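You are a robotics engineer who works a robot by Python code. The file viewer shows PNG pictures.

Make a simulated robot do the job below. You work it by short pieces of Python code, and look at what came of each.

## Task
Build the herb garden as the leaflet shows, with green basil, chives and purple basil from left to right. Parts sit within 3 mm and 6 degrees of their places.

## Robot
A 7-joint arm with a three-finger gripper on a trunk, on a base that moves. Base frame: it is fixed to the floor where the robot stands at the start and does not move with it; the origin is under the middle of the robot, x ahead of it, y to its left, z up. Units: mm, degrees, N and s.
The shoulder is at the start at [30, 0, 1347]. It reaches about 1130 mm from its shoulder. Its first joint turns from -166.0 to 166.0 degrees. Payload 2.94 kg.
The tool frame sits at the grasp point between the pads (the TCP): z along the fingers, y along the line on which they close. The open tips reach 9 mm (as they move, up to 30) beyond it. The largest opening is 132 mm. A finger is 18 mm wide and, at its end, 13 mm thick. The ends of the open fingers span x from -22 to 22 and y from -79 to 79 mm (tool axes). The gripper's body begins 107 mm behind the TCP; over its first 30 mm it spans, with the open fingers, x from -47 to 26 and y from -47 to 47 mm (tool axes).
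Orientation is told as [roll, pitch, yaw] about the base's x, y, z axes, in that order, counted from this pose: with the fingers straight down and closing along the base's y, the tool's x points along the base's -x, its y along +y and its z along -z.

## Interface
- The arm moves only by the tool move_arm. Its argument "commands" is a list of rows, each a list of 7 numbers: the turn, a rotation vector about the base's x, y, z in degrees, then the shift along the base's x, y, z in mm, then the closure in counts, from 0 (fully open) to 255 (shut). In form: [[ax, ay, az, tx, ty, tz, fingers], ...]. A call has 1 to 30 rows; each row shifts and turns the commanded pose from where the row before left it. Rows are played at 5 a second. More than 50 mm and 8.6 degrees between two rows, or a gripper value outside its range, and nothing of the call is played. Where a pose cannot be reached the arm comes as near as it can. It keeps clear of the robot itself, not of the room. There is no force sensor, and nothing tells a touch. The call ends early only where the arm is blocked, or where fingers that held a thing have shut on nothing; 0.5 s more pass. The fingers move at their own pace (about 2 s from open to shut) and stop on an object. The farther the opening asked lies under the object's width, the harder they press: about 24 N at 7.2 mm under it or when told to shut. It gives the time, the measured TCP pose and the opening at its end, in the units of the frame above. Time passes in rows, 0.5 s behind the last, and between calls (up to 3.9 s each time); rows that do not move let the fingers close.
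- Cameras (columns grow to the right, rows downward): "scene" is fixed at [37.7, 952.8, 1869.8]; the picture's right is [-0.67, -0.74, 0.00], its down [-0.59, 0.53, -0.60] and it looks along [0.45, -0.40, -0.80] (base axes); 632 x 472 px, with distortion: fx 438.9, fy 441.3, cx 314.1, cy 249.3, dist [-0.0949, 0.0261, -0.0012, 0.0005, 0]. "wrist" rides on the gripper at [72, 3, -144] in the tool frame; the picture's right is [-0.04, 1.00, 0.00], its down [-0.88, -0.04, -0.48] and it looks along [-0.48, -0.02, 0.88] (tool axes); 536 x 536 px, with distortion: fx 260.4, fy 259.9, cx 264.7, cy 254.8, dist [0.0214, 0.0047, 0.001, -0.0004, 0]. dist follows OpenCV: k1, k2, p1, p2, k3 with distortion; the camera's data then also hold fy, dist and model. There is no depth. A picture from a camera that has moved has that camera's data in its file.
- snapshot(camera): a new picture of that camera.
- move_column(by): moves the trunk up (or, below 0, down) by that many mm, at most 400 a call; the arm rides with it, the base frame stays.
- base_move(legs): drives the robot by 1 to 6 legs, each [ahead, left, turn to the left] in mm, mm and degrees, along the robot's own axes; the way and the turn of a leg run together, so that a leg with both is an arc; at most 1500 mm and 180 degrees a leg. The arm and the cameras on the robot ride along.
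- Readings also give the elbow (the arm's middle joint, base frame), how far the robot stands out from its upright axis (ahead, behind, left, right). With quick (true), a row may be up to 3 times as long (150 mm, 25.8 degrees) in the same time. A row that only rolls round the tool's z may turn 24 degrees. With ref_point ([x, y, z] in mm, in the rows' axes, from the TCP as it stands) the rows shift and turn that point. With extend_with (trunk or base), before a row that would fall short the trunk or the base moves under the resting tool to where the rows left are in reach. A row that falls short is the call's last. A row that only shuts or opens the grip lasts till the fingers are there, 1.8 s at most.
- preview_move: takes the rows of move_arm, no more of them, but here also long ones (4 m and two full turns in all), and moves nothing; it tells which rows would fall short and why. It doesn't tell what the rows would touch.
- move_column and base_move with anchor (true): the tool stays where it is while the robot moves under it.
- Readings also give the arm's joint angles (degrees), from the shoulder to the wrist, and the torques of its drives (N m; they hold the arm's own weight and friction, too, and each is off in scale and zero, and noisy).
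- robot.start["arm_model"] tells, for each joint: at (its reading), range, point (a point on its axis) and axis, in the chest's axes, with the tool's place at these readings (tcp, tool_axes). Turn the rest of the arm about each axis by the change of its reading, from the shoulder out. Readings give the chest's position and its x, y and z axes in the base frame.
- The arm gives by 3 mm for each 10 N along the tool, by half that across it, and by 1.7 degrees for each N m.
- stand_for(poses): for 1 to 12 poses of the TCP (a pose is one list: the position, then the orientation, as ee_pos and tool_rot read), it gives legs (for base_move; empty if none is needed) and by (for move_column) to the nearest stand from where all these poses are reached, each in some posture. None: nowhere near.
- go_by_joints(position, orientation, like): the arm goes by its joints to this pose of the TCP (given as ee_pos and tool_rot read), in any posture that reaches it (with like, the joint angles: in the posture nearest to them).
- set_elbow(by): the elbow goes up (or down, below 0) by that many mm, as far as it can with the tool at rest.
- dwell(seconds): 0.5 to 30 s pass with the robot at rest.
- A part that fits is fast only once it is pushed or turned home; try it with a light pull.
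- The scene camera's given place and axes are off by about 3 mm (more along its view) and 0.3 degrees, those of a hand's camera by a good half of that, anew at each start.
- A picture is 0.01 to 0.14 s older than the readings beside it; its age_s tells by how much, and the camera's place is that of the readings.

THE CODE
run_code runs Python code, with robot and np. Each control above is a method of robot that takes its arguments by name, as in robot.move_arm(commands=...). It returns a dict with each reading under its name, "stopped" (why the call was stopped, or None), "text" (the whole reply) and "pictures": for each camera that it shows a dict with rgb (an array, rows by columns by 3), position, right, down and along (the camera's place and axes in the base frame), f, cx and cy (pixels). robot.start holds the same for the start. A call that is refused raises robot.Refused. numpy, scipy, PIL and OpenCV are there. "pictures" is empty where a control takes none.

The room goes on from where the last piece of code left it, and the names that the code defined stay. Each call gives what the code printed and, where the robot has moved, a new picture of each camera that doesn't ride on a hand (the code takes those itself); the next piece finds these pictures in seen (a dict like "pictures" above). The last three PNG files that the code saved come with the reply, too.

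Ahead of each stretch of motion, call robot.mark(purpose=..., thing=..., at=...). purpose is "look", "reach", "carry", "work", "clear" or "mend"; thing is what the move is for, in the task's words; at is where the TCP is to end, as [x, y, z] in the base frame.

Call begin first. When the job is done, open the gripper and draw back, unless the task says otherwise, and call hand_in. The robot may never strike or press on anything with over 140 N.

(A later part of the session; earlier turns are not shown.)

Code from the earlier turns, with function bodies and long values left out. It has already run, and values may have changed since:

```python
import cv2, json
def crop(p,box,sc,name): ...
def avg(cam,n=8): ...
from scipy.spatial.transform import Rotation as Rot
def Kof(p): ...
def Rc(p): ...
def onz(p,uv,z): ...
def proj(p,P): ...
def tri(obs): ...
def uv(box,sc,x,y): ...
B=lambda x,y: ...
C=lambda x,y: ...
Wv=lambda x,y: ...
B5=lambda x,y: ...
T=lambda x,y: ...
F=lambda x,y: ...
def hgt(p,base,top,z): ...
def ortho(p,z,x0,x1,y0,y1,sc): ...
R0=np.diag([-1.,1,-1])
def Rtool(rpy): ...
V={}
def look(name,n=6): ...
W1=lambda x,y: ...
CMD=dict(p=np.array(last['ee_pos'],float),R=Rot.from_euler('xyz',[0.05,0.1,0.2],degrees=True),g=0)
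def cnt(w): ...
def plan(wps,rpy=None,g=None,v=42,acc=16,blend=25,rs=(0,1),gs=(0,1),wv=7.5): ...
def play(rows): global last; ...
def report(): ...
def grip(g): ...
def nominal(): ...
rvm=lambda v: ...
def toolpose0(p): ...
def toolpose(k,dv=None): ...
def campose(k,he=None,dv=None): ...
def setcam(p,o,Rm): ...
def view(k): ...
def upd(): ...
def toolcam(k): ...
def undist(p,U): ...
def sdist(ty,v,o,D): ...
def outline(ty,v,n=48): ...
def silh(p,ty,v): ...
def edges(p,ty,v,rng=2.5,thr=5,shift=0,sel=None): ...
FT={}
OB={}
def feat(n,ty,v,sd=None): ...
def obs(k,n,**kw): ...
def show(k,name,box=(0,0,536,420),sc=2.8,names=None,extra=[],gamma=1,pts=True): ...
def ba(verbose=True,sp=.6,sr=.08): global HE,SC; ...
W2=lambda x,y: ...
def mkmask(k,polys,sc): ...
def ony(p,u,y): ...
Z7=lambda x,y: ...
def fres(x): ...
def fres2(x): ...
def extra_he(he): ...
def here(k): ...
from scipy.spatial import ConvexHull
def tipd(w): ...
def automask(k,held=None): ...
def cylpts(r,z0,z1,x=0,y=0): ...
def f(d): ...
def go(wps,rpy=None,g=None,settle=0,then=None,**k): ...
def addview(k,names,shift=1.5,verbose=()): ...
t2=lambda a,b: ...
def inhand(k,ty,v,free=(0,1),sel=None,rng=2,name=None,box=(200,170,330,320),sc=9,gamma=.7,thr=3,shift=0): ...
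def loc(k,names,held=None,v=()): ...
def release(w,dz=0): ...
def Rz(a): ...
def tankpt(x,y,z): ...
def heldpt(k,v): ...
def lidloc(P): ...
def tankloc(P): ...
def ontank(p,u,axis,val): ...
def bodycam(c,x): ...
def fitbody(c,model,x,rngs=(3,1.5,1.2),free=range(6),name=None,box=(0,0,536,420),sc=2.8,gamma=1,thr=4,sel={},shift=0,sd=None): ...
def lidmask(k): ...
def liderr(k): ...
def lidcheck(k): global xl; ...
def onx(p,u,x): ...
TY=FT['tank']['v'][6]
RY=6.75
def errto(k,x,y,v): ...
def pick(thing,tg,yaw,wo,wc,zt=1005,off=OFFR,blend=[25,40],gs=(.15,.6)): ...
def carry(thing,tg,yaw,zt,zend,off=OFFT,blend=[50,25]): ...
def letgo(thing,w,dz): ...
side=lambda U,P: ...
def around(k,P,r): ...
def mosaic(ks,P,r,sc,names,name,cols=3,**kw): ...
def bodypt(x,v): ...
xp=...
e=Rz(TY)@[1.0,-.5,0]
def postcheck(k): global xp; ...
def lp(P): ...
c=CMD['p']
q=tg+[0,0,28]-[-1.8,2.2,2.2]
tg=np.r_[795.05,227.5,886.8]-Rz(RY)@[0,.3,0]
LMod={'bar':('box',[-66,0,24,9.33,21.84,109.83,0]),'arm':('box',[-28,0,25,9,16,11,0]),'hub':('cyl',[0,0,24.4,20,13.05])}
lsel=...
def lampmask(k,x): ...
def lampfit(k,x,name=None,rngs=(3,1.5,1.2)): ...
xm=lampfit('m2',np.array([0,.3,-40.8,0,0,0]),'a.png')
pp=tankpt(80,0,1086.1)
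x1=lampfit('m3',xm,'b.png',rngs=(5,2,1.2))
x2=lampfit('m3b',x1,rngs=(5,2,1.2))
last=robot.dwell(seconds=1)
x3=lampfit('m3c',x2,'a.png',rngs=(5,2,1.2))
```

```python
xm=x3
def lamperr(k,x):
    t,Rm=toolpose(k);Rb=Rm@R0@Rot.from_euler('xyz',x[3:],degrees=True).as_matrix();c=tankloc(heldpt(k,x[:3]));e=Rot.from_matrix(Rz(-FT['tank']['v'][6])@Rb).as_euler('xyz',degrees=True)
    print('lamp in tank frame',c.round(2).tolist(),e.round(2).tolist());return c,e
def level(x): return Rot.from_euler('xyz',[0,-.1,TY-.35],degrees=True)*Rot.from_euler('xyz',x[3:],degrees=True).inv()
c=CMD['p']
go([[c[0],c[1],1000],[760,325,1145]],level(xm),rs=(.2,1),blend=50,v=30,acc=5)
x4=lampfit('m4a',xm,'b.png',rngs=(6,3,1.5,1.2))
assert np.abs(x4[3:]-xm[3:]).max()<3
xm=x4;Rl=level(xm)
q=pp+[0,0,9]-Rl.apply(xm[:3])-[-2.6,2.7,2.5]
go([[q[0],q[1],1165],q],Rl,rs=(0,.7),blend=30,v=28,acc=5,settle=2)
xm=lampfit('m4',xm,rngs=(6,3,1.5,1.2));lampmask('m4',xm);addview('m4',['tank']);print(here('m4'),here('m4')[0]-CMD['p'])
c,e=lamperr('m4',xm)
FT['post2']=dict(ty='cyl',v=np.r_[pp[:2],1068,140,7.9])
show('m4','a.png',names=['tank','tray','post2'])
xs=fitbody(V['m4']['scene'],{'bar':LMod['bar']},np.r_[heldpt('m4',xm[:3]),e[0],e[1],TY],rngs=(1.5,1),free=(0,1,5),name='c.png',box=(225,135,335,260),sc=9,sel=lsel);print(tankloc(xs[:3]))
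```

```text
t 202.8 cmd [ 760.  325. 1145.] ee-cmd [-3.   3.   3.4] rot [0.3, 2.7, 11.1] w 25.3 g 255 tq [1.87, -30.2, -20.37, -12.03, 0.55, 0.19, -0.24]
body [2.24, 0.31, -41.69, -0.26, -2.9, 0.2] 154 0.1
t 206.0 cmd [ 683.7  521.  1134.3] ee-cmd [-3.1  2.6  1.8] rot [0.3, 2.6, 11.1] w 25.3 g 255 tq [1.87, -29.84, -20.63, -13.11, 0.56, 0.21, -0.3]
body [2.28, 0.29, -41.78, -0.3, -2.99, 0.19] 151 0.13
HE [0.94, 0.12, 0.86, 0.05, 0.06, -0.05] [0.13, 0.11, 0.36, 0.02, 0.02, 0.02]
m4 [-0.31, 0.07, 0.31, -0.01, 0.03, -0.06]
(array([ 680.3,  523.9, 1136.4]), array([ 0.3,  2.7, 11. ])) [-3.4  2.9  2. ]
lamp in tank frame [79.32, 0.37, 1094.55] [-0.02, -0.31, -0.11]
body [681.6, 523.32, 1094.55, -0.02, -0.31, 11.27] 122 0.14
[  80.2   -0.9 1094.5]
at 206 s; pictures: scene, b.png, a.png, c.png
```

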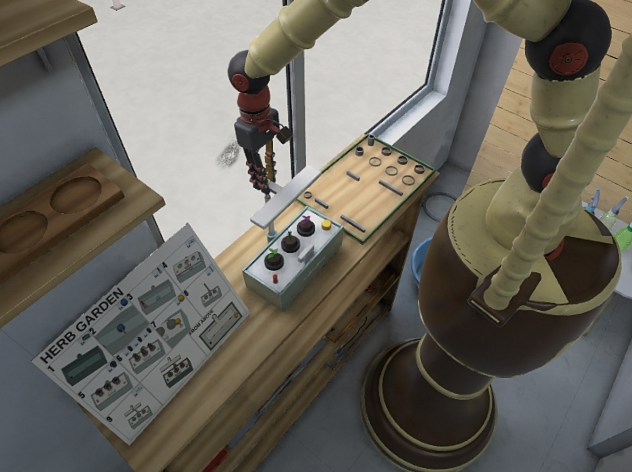

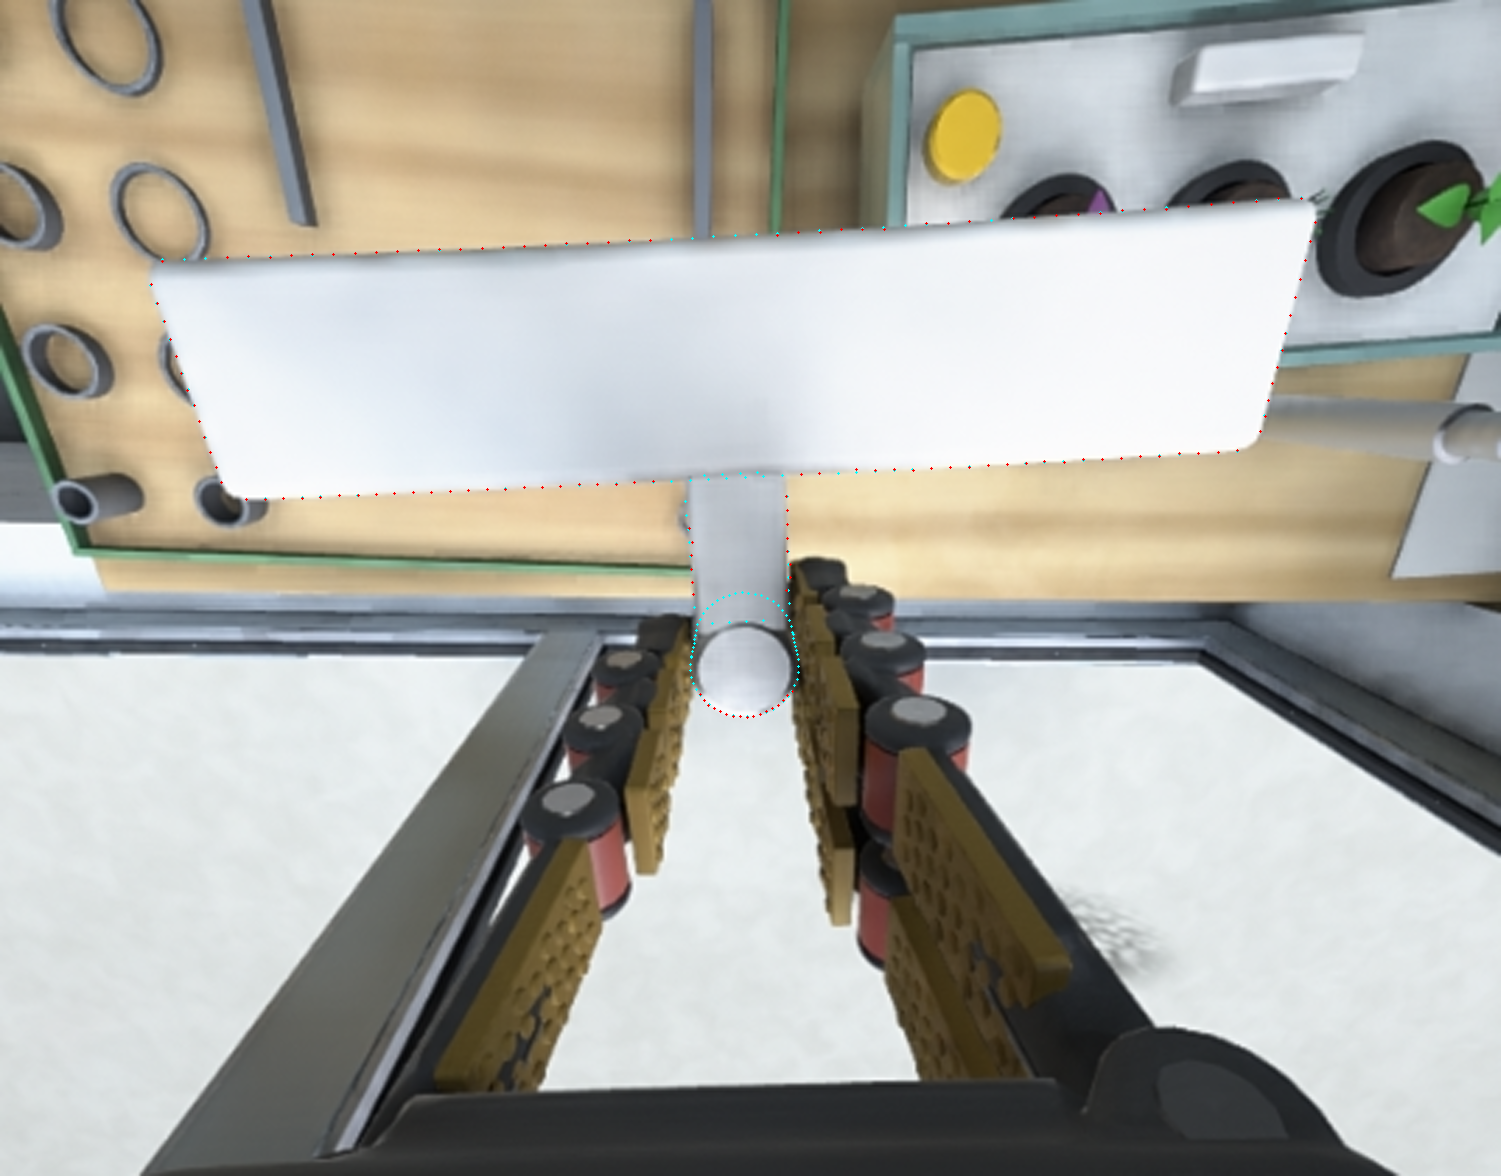

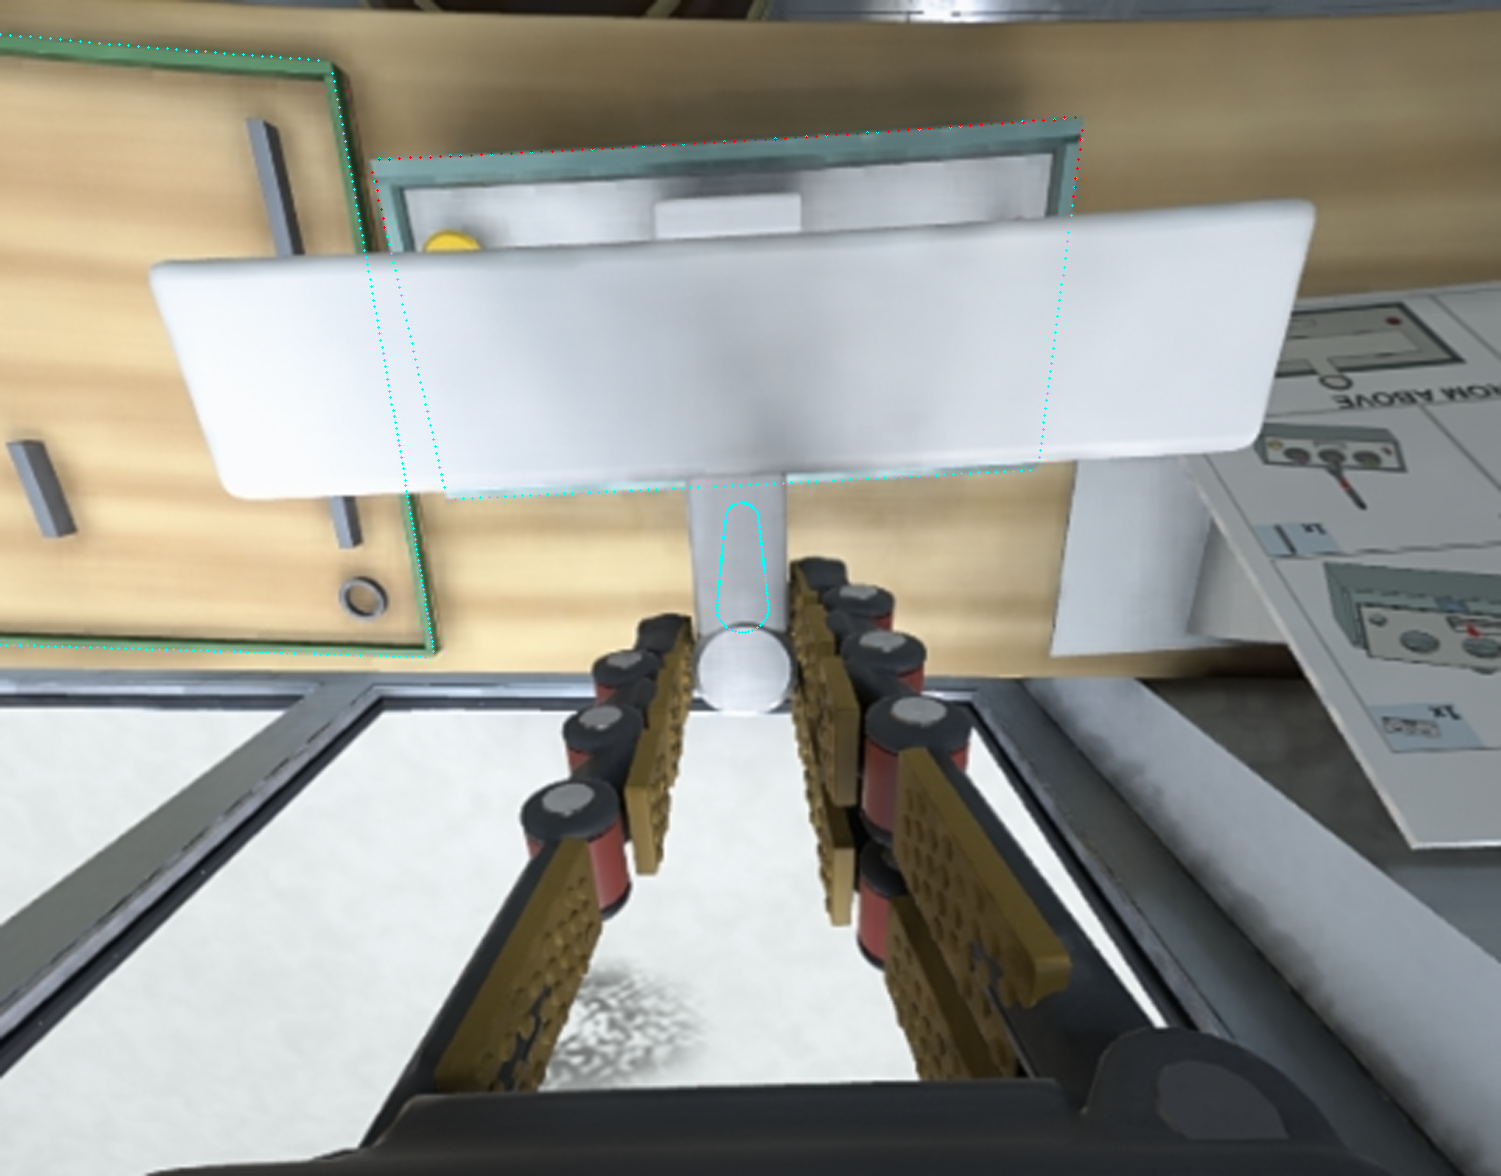

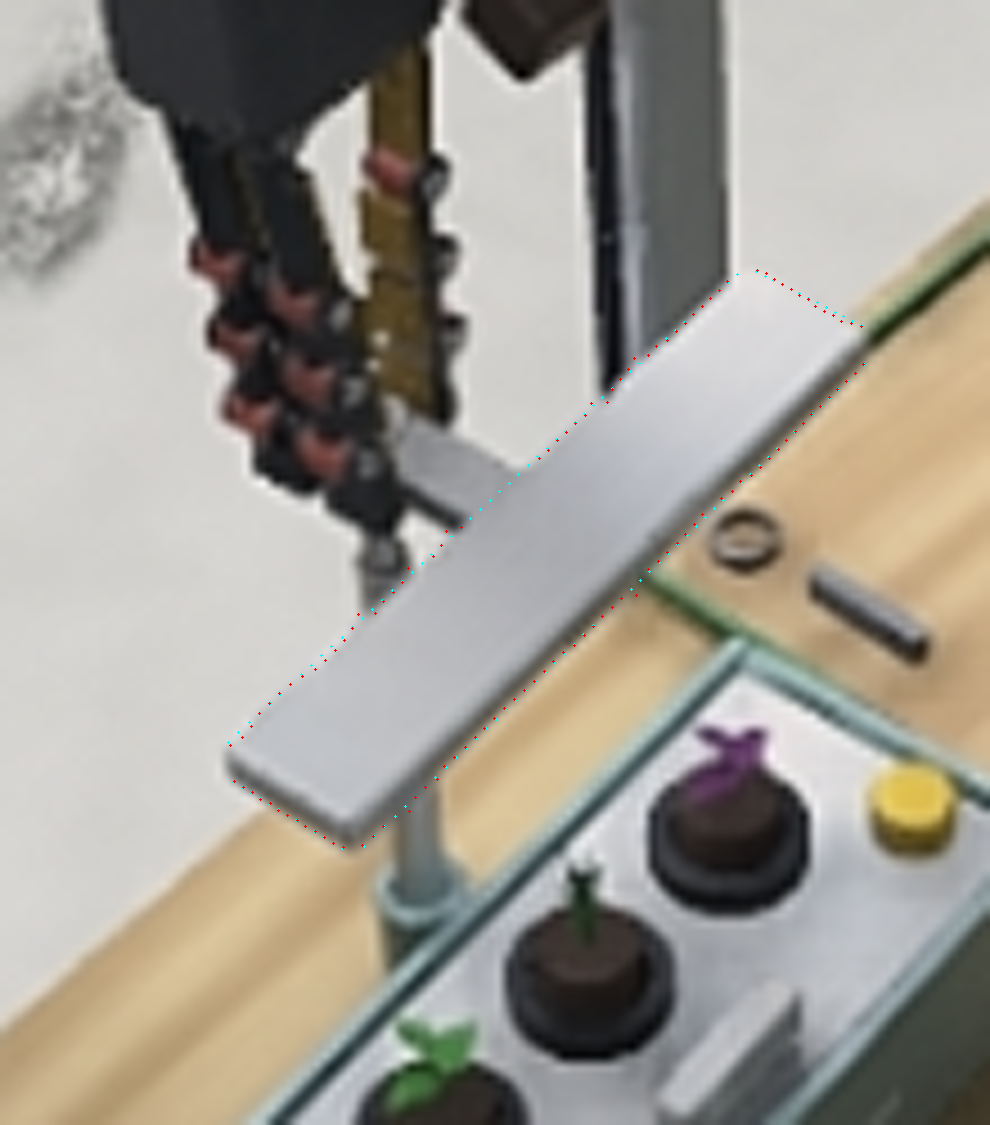

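```python
robot.mark(purpose='work',thing='lamp',at=[pp[0],pp[1],1110])
Rn=Rot.from_rotvec(Rz(TY)@[0,.35,0.1],degrees=True)*CMD['R'];e=Rz(TY)@[.7,-.25,0];c=CMD['p']
go([c+e+[0,0,-3],c+e+[0,0,-14]],Rn,rs=(0,.25),v=3.5,acc=3,blend=1,settle=1)
def lampcheck(k):
    global xm
    xm=lampfit(k,xm,rngs=(5,2.5,1.5,1.2));lampmask(k,xm);addview(k,['tank']);off=here(k)[0]-CMD['p'];print('off',off);return off,*lamperr(k,xm)
off,c,e=lampcheck('m5');k='m5'
if off[2]<4.5 and np.abs(e).max()<1.5:
    go([CMD['p']+[0,0,1068.4-4.5-c[2]+(off[2]-2.3)]],v=3.5,acc=3,settle=1)
    off,c,e=lampcheck('m6');k='m6'
show(k,'a.png',names=['tank','tray']);crop(V[k]['scene'],(225,135,335,260),9,'b.png')
```

```text
t 207.5 cmd [ 684.5  520.9 1120.3] ee-cmd [-2.9  2.2  2.8] rot [0.0, 3.0, 11.0] w 25.3 g 255 tq [2.25, -31.01, -19.68, -12.24, 0.28, 0.15, -0.35]
body [2.26, 0.31, -41.89, -0.33, -2.98, 0.17] 151 0.19
HE [0.94, 0.12, 0.87, 0.05, 0.06, -0.04] [0.13, 0.11, 0.36, 0.02, 0.02, 0.02]
m5 [-0.07, 0.21, 0.17, 0.0, 0.01, -0.07]
off [-3.1  2.6  2.8]
lamp in tank frame [80.0, -0.38, 1081.17] [-0.31, 0.13, -0.11]
t 209.0 cmd [ 684.5  520.9 1103.5] ee-cmd [-3.3  3.7  7.6] rot [0.1, 3.2, 11.0] w 25.3 g 255 tq [3.03, -24.31, -16.28, -10.36, 0.17, -0.53, -0.09]
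body [2.38, 0.4, -41.7, -0.2, -3.42, 0.15] 151 0.18
HE [0.93, 0.13, 0.87, 0.05, 0.06, -0.05] [0.13, 0.11, 0.36, 0.02, 0.02, 0.02]
m6 [0.49, -0.02, 0.32, -0.01, -0.02, -0.03]
off [-2.8  3.4  8.6]
lamp in tank frame [80.45, 0.47, 1070.36] [-0.11, -0.21, -0.14]
at 209 s; pictures: scene, a.png, b.png
```

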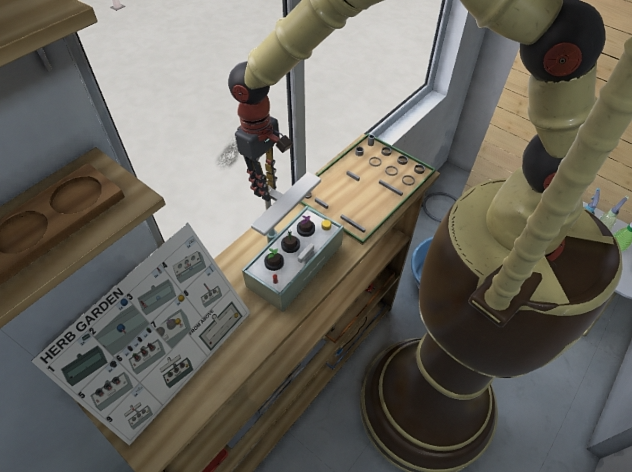

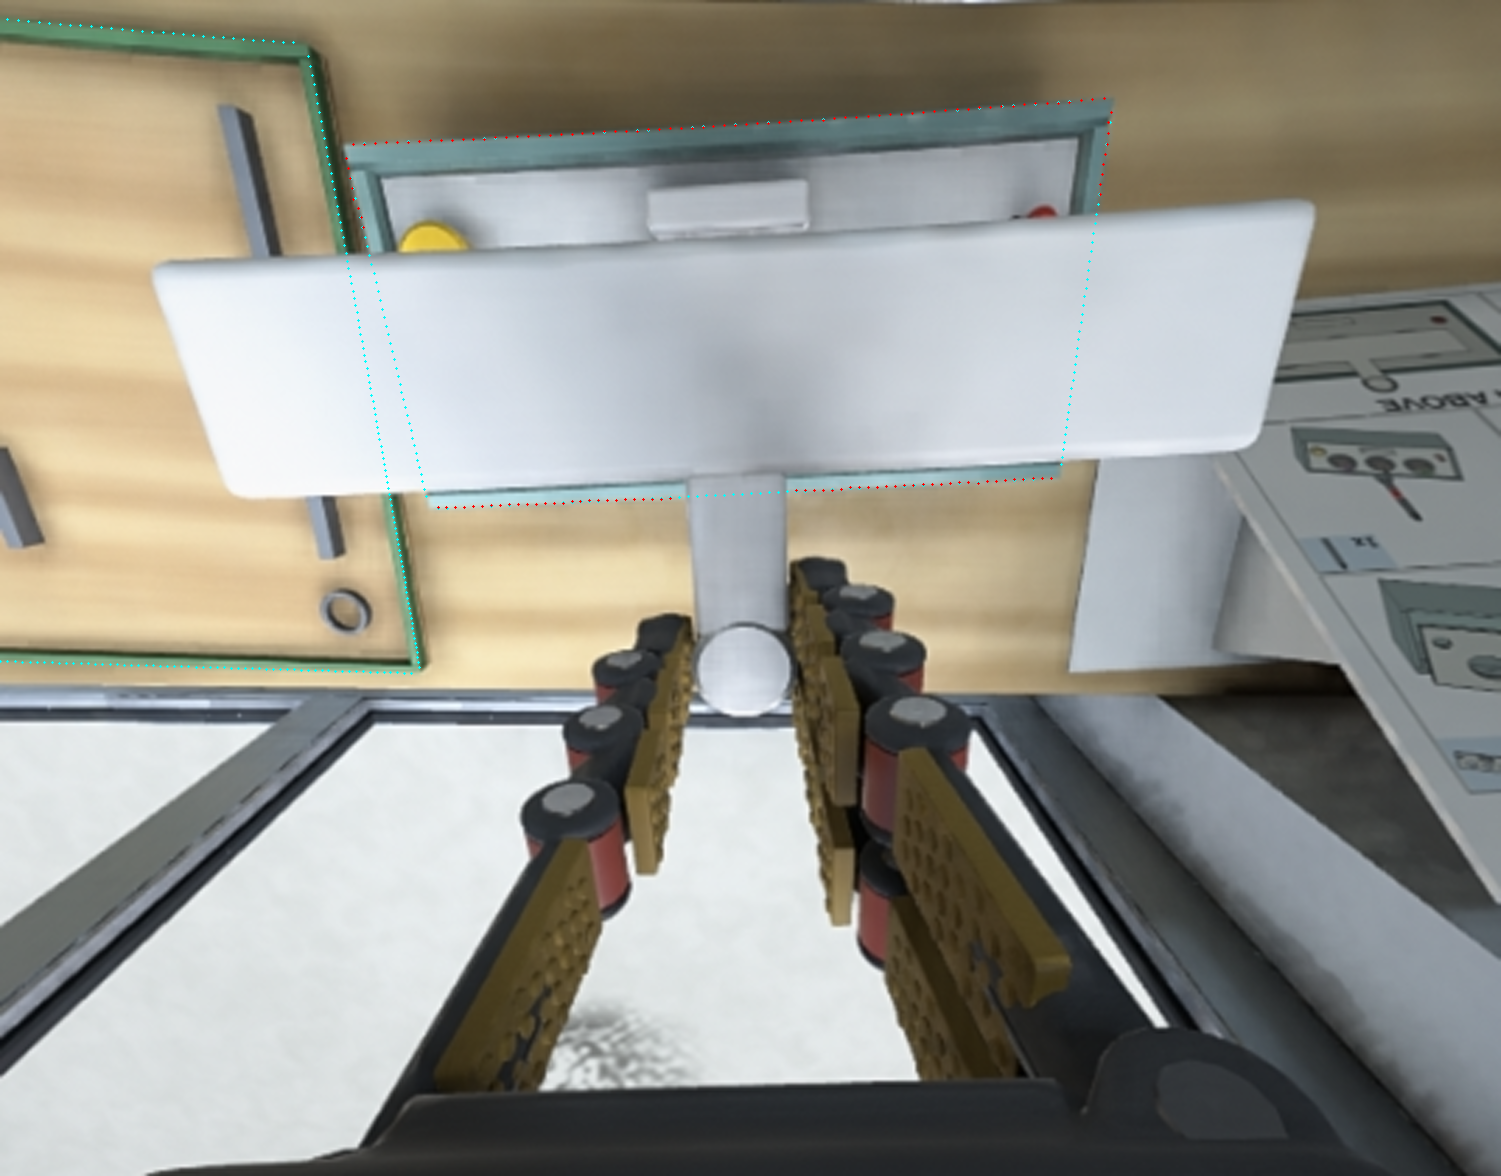

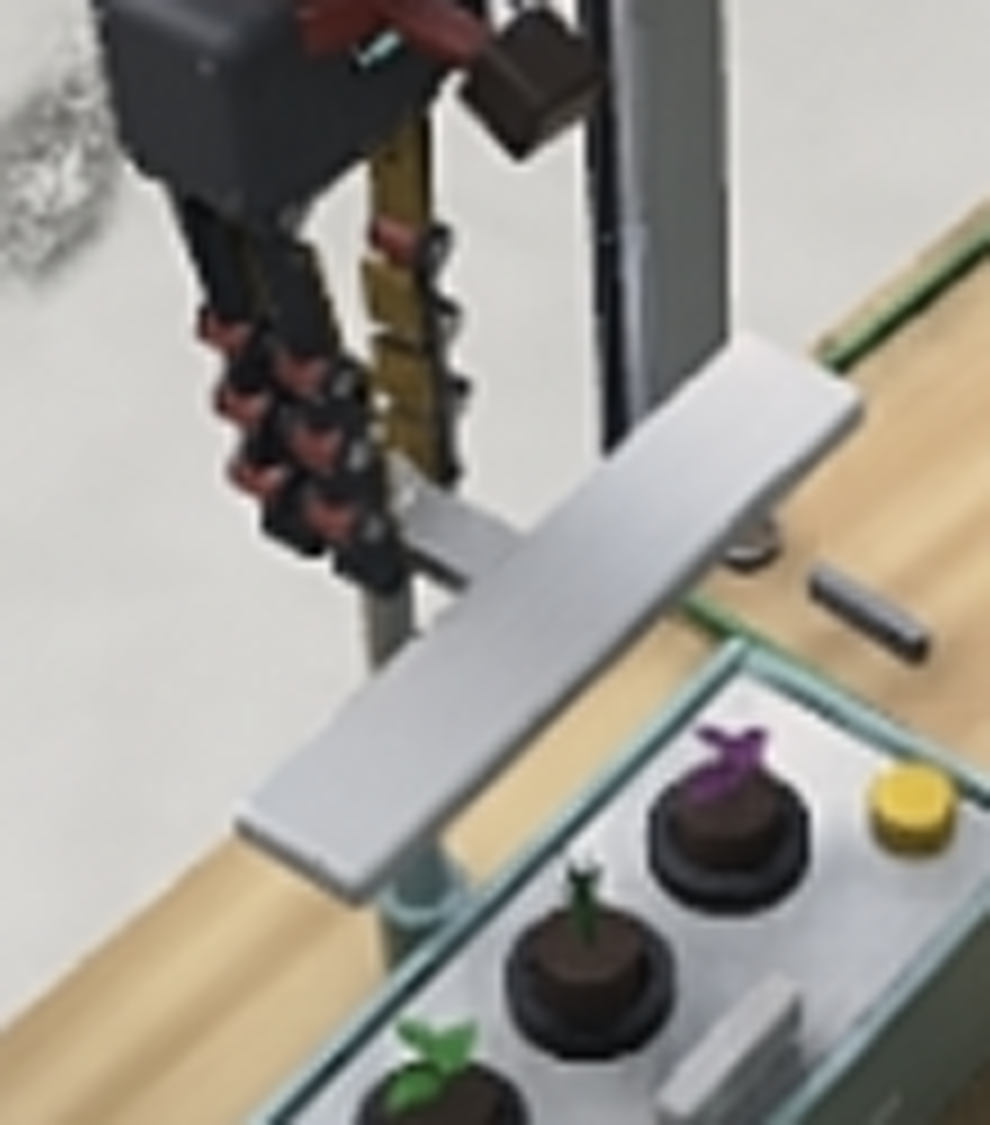

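```python
c=toolcam('o6');c.pop('mask');b=bodycam(c,xp)
ex=[(silh(b,'cyl',[0,0,z,0,r_])[0],cl) for z,r_,cl in((201.7,4.56,(0,255,255)),(185.7,7.95,(255,255,0)),(183.7,7.95,(255,0,255)))]
show(b,'a.png',(240,280,296,350),18,names=[],extra=ex)
ex=[(silh(V['f2'],'cyl',[795.05,227.5,z,0,13.05])[0],cl) for z,cl in((846,(0,255,255)),(862,(255,255,0)),(864,(255,0,255)))]
show('f2','b.png',(440,10,530,85),14,names=[],extra=ex)
pv=FT['pintop']['v'];print(pv,FT['fhold']['v'],FT['hub']['v'],FT['blue']['v'])
ex=[(silh(V['w1'],'cyl',[pv[0],pv[1],pv[2]-d,0,r_])[0],cl) for d,r_,cl in((0,4.56,(0,255,255)),(16,7.95,(255,255,0)),(18,7.95,(255,0,255)))]
show('w1','c.png',(235,320,280,370),20,names=[],extra=ex)
```

```text
[ 815.2  -28.7 1047.5   -0.     4.6] [807.3  37.6 864.5  19.4  14.4] [795.1 227.6 870.1  25.5  13.1] [791.6  81.5 865.1  19.7  15.9]
at 209 s; pictures: a.png, b.png, c.png
```

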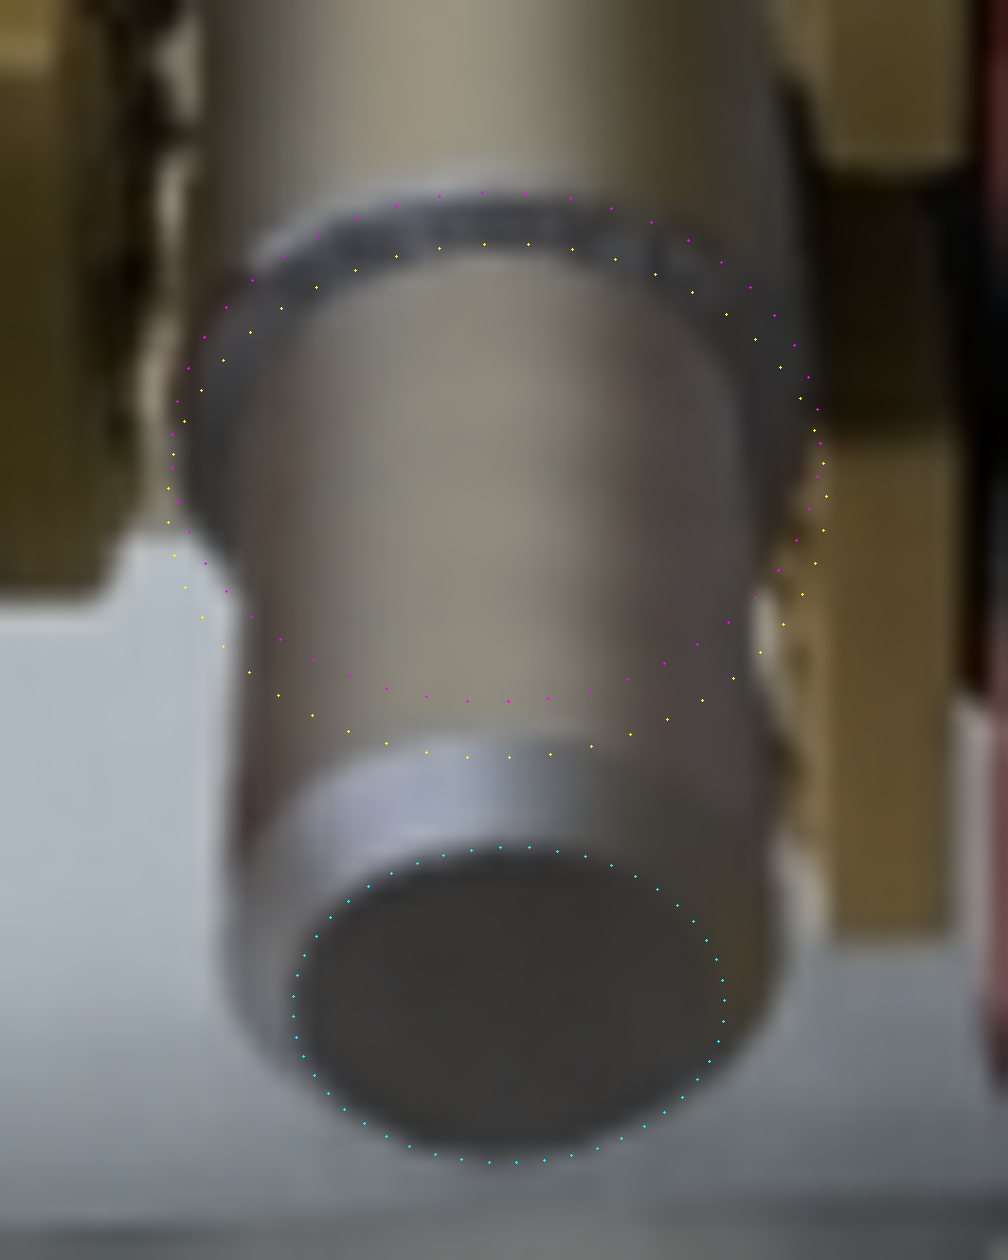

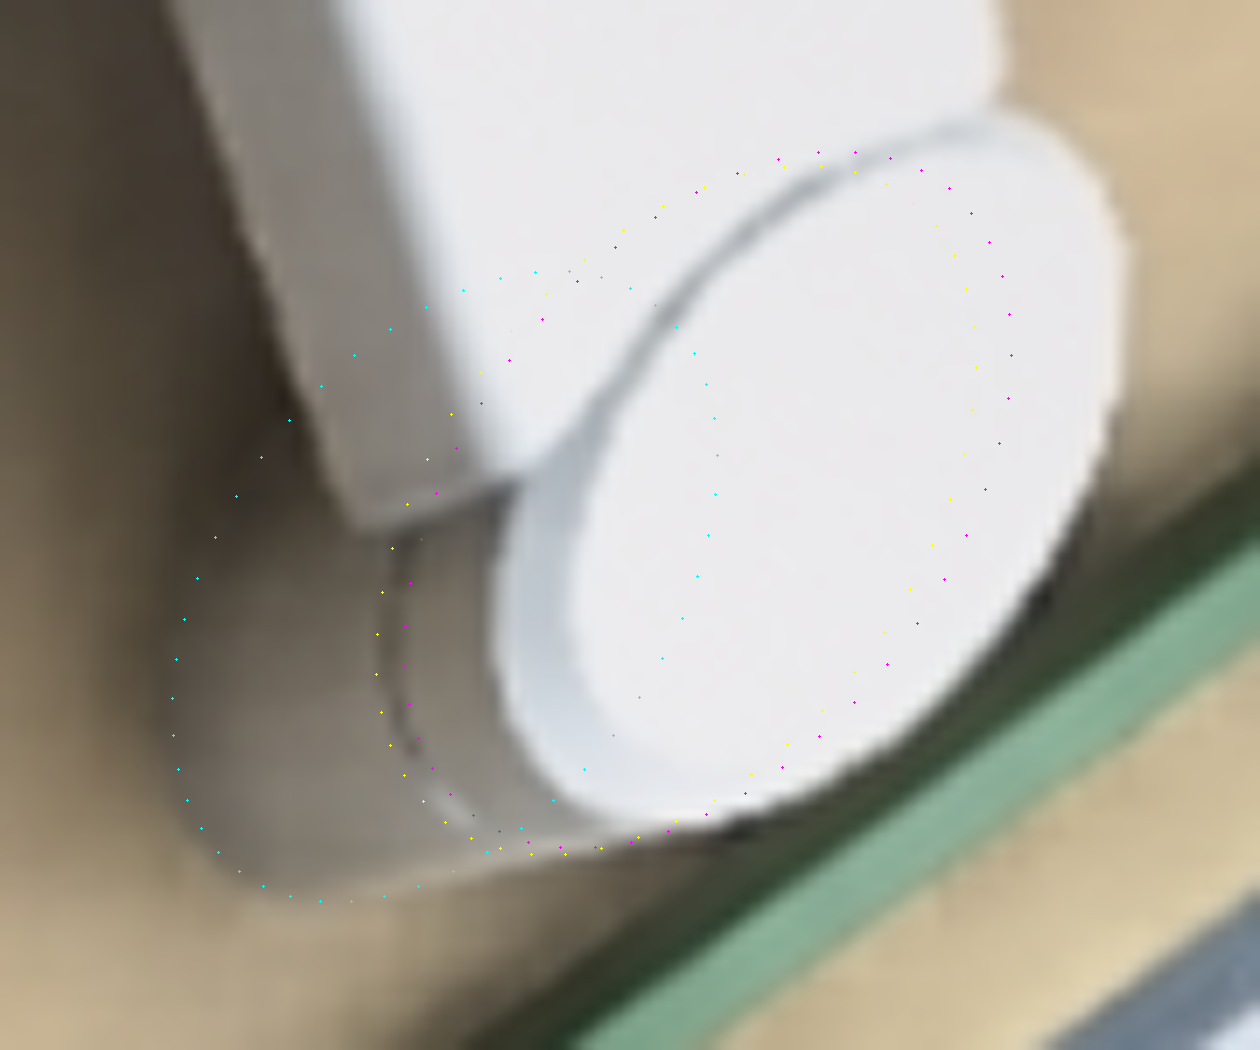

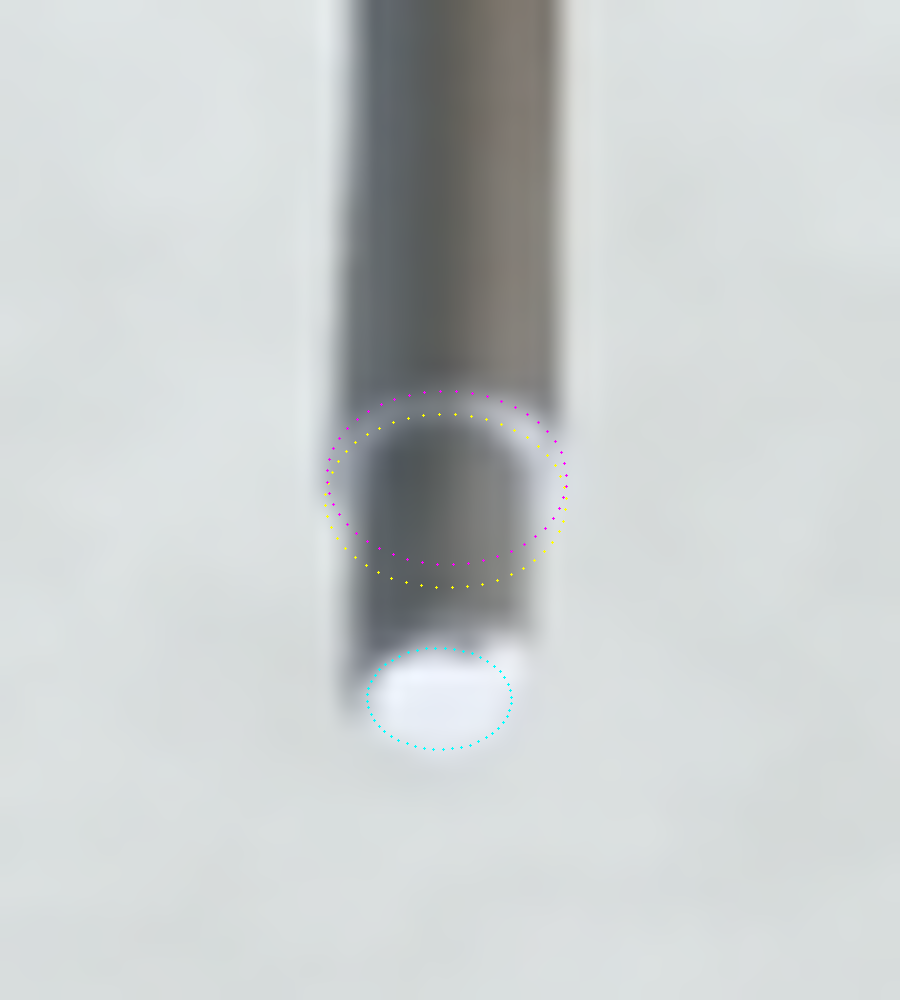

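```python
import inspect
print(CMD)
print({k:v for k,v in last.items() if k not in ('pictures','text')})
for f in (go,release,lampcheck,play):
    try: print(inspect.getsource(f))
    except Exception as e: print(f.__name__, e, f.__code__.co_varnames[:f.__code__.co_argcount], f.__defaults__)
r=lampcheck('m7'); print(r)
crop(V['m7']['scene'],(225,135,350,315),7,'b.png')
from PIL import Image
Image.fromarray(V['m7']['wrist']['rgb']).resize((1072,1072)).save('a.png')
```

```text
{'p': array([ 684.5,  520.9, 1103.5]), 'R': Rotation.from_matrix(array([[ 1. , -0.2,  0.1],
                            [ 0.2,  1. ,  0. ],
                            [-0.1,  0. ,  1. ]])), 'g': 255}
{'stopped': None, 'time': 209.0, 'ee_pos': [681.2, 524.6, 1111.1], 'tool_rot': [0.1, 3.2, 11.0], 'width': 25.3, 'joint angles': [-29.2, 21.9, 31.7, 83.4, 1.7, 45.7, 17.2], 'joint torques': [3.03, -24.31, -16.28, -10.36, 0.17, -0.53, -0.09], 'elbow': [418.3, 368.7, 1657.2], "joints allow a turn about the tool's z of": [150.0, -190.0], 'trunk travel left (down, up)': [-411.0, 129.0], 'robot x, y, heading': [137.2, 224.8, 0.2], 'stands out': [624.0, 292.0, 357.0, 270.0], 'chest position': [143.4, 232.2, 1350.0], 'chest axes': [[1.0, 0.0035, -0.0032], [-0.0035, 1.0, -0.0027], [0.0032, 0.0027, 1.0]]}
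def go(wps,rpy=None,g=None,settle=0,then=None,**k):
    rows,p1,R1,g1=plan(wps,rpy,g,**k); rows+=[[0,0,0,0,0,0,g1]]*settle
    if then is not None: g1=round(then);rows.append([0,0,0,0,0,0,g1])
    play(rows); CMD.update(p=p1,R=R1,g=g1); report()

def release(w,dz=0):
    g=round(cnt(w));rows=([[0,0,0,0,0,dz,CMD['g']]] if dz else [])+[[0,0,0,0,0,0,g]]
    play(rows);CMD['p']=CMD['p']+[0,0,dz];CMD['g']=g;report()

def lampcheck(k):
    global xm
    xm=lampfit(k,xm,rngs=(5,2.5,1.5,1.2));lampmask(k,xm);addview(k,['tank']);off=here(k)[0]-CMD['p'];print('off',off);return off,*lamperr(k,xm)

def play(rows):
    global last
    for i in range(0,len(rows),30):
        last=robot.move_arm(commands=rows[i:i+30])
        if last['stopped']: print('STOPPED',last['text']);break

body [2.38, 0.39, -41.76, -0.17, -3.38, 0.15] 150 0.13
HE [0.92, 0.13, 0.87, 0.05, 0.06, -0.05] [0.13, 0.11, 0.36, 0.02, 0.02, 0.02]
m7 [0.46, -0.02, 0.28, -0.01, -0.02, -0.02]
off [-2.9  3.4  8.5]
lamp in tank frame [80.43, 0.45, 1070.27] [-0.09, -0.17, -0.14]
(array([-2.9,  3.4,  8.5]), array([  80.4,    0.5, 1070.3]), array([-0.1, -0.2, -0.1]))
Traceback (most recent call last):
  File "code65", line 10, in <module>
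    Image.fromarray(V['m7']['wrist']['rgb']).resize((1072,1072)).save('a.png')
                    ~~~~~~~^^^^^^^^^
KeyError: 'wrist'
at 209 s; pictures: b.png
```

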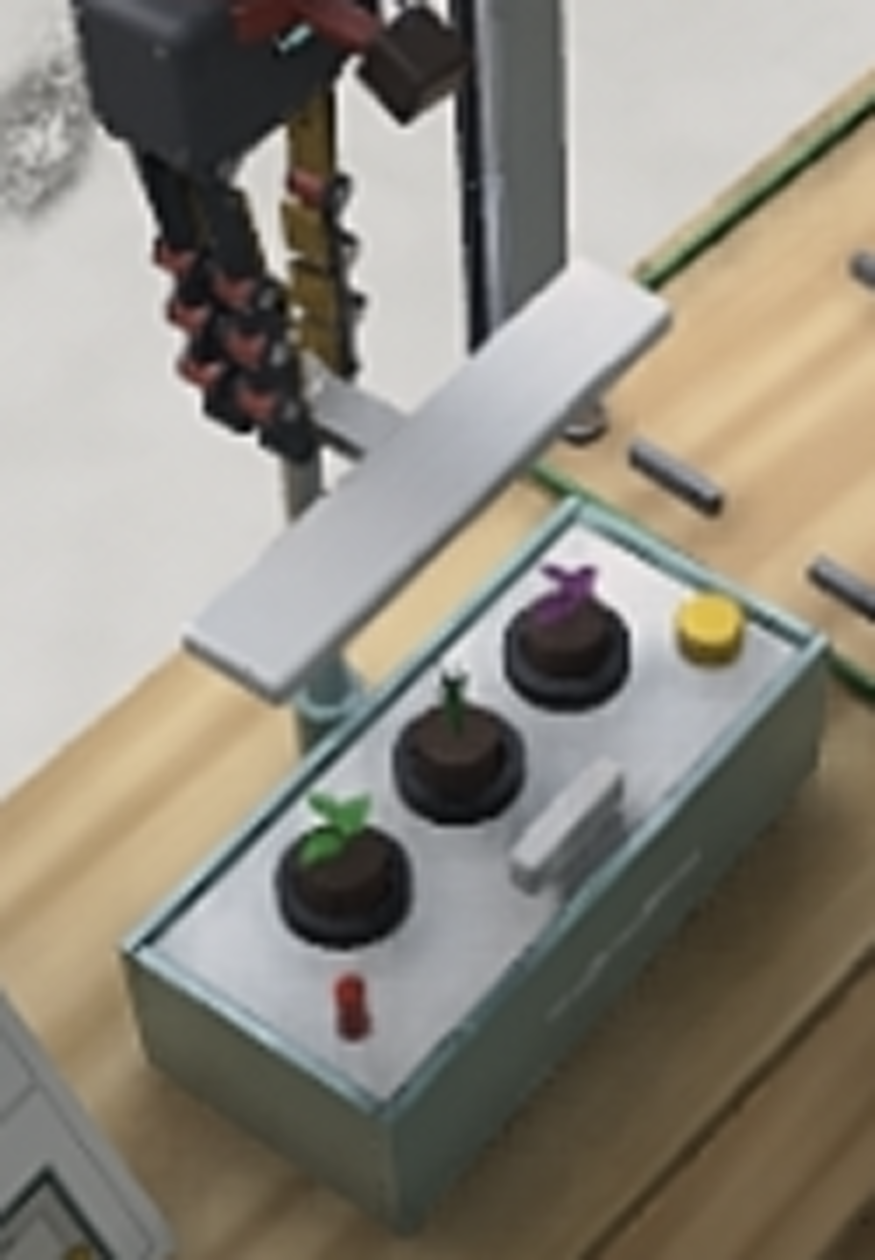

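```python
print(V['m7'].keys())
robot.mark(purpose='work',thing='lamp',at=[681.2,524.6,1110.0])
play([[0,0,0,0,0,-2.0,255]]); CMD['p']=CMD['p']+[0,0,-2.0]; report()
r=lampcheck('m8'); print(r)
w=robot.snapshot(camera='wrist')['pictures']['wrist']['rgb']
from PIL import Image
Image.fromarray(w).resize((1072,1072),Image.LANCZOS).save('a.png')
```

```text
dict_keys(['position', 'right', 'down', 'along', 'f', 'cx', 'cy', 'fy', 'dist', 'model', 'age_s', 'rgb', 'rgbf', 'sd', 'ee', 'rpy', 'w', 'q', 'scene', 'given', 'tp0', 'mask'])
t 209.4 cmd [ 684.5  520.9 1101.5] ee-cmd [-3.2  3.7  9.6] rot [0.1, 3.2, 11.0] w 25.3 g 255 tq [1.69, -22.63, -15.51, -9.1, 0.05, -1.19, -0.06]
body [2.39, 0.43, -41.74, -0.19, -3.37, 0.15] 151 0.14
HE [0.91, 0.14, 0.88, 0.05, 0.06, -0.05] [0.13, 0.11, 0.36, 0.02, 0.02, 0.02]
m8 [0.38, -0.02, 0.29, -0.01, -0.02, -0.02]
off [-2.9  3.5 10.5]
lamp in tank frame [80.46, 0.54, 1070.28] [-0.11, -0.15, -0.14]
(array([-2.9,  3.5, 10.5]), array([  80.5,    0.5, 1070.3]), array([-0.1, -0.1, -0.1]))
at 209 s; pictures: scene, a.png
```

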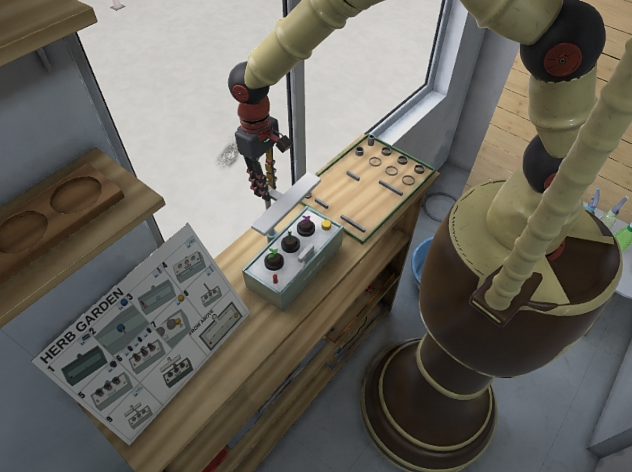

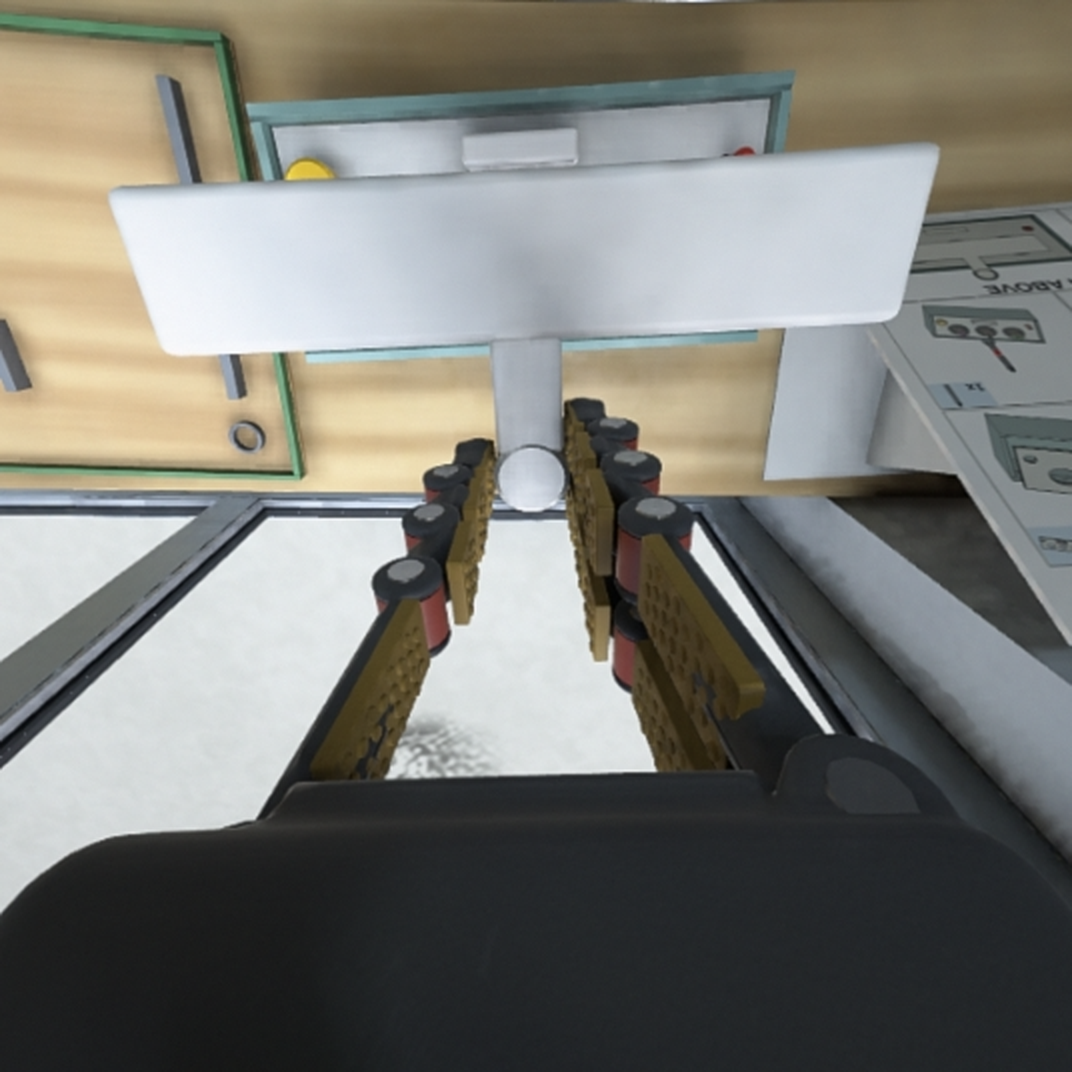

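```python
robot.mark(purpose='work',thing='lamp',at=[681.2,524.6,1112.6])
dz=1111.2-CMD['p'][2]
play([[0,0,0,0,0,dz*0.6,255],[0,0,0,0,0,dz*0.3,255],[0,0,0,0,0,dz*0.1,255]]); CMD['p']=CMD['p']+[0,0,dz]; report()
r=lampcheck('m9'); print(r)
```

```text
t 210.2 cmd [ 684.5  520.9 1111.2] ee-cmd [-3.3  3.6 -0.1] rot [0.1, 3.3, 11.0] w 25.3 g 255 tq [2.95, -33.23, -21.6, -13.03, 0.34, 0.0, -0.2]
body [2.4, 0.41, -41.83, -0.17, -3.39, 0.15] 150 0.11
HE [0.91, 0.14, 0.88, 0.05, 0.06, -0.05] [0.13, 0.11, 0.36, 0.02, 0.02, 0.02]
m9 [0.45, -0.05, 0.31, -0.01, -0.02, -0.02]
off [-2.9  3.3  0.9]
lamp in tank frame [80.33, 0.36, 1070.24] [-0.1, -0.08, -0.13]
(array([-2.9,  3.3,  0.9]), array([  80.3,    0.4, 1070.2]), array([-0.1, -0.1, -0.1]))
at 210 s; pictures: scene
```

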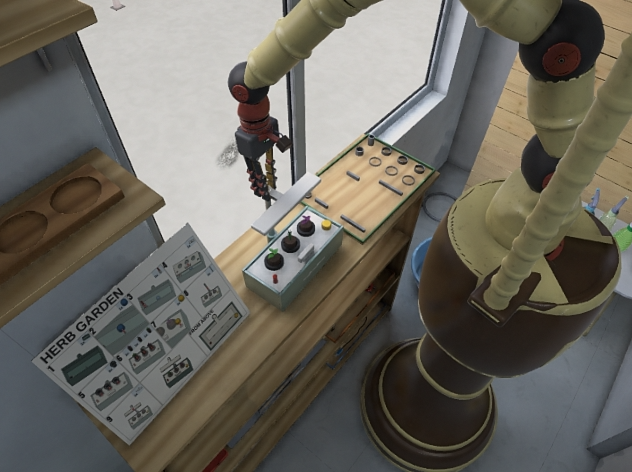

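```python
end=CMD['p']+[-20,-10,130]
robot.mark(purpose='clear',thing='lamp',at=[float(x) for x in end])
release(42,-1.0)
go([CMD['p']+[0,0,55],end],g=0)
S=robot.snapshot(camera='scene')['pictures']['scene']
W=robot.snapshot(camera='wrist')['pictures']['wrist']
Image.fromarray(W['rgb']).resize((1072,1072),Image.LANCZOS).save('a.png')
crop(S,(225,135,350,315),7,'b.png')
```

```text
t 211.3 cmd [ 684.5  520.9 1110.2] ee-cmd [-1.8  3.1  3.3] rot [0.1, 3.3, 11.0] w 42.5 g 174 tq [3.05, -30.58, -19.69, -11.96, 0.41, 0.04, -0.22]
t 213.0 cmd [ 664.5  510.9 1241.2] ee-cmd [-2.1  2.6  3. ] rot [0.5, 3.2, 11.0] w 130.9 g 0 tq [1.17, -27.51, -19.04, -13.73, 0.45, 0.16, -0.17]
at 213 s; pictures: scene, a.png, b.png
```

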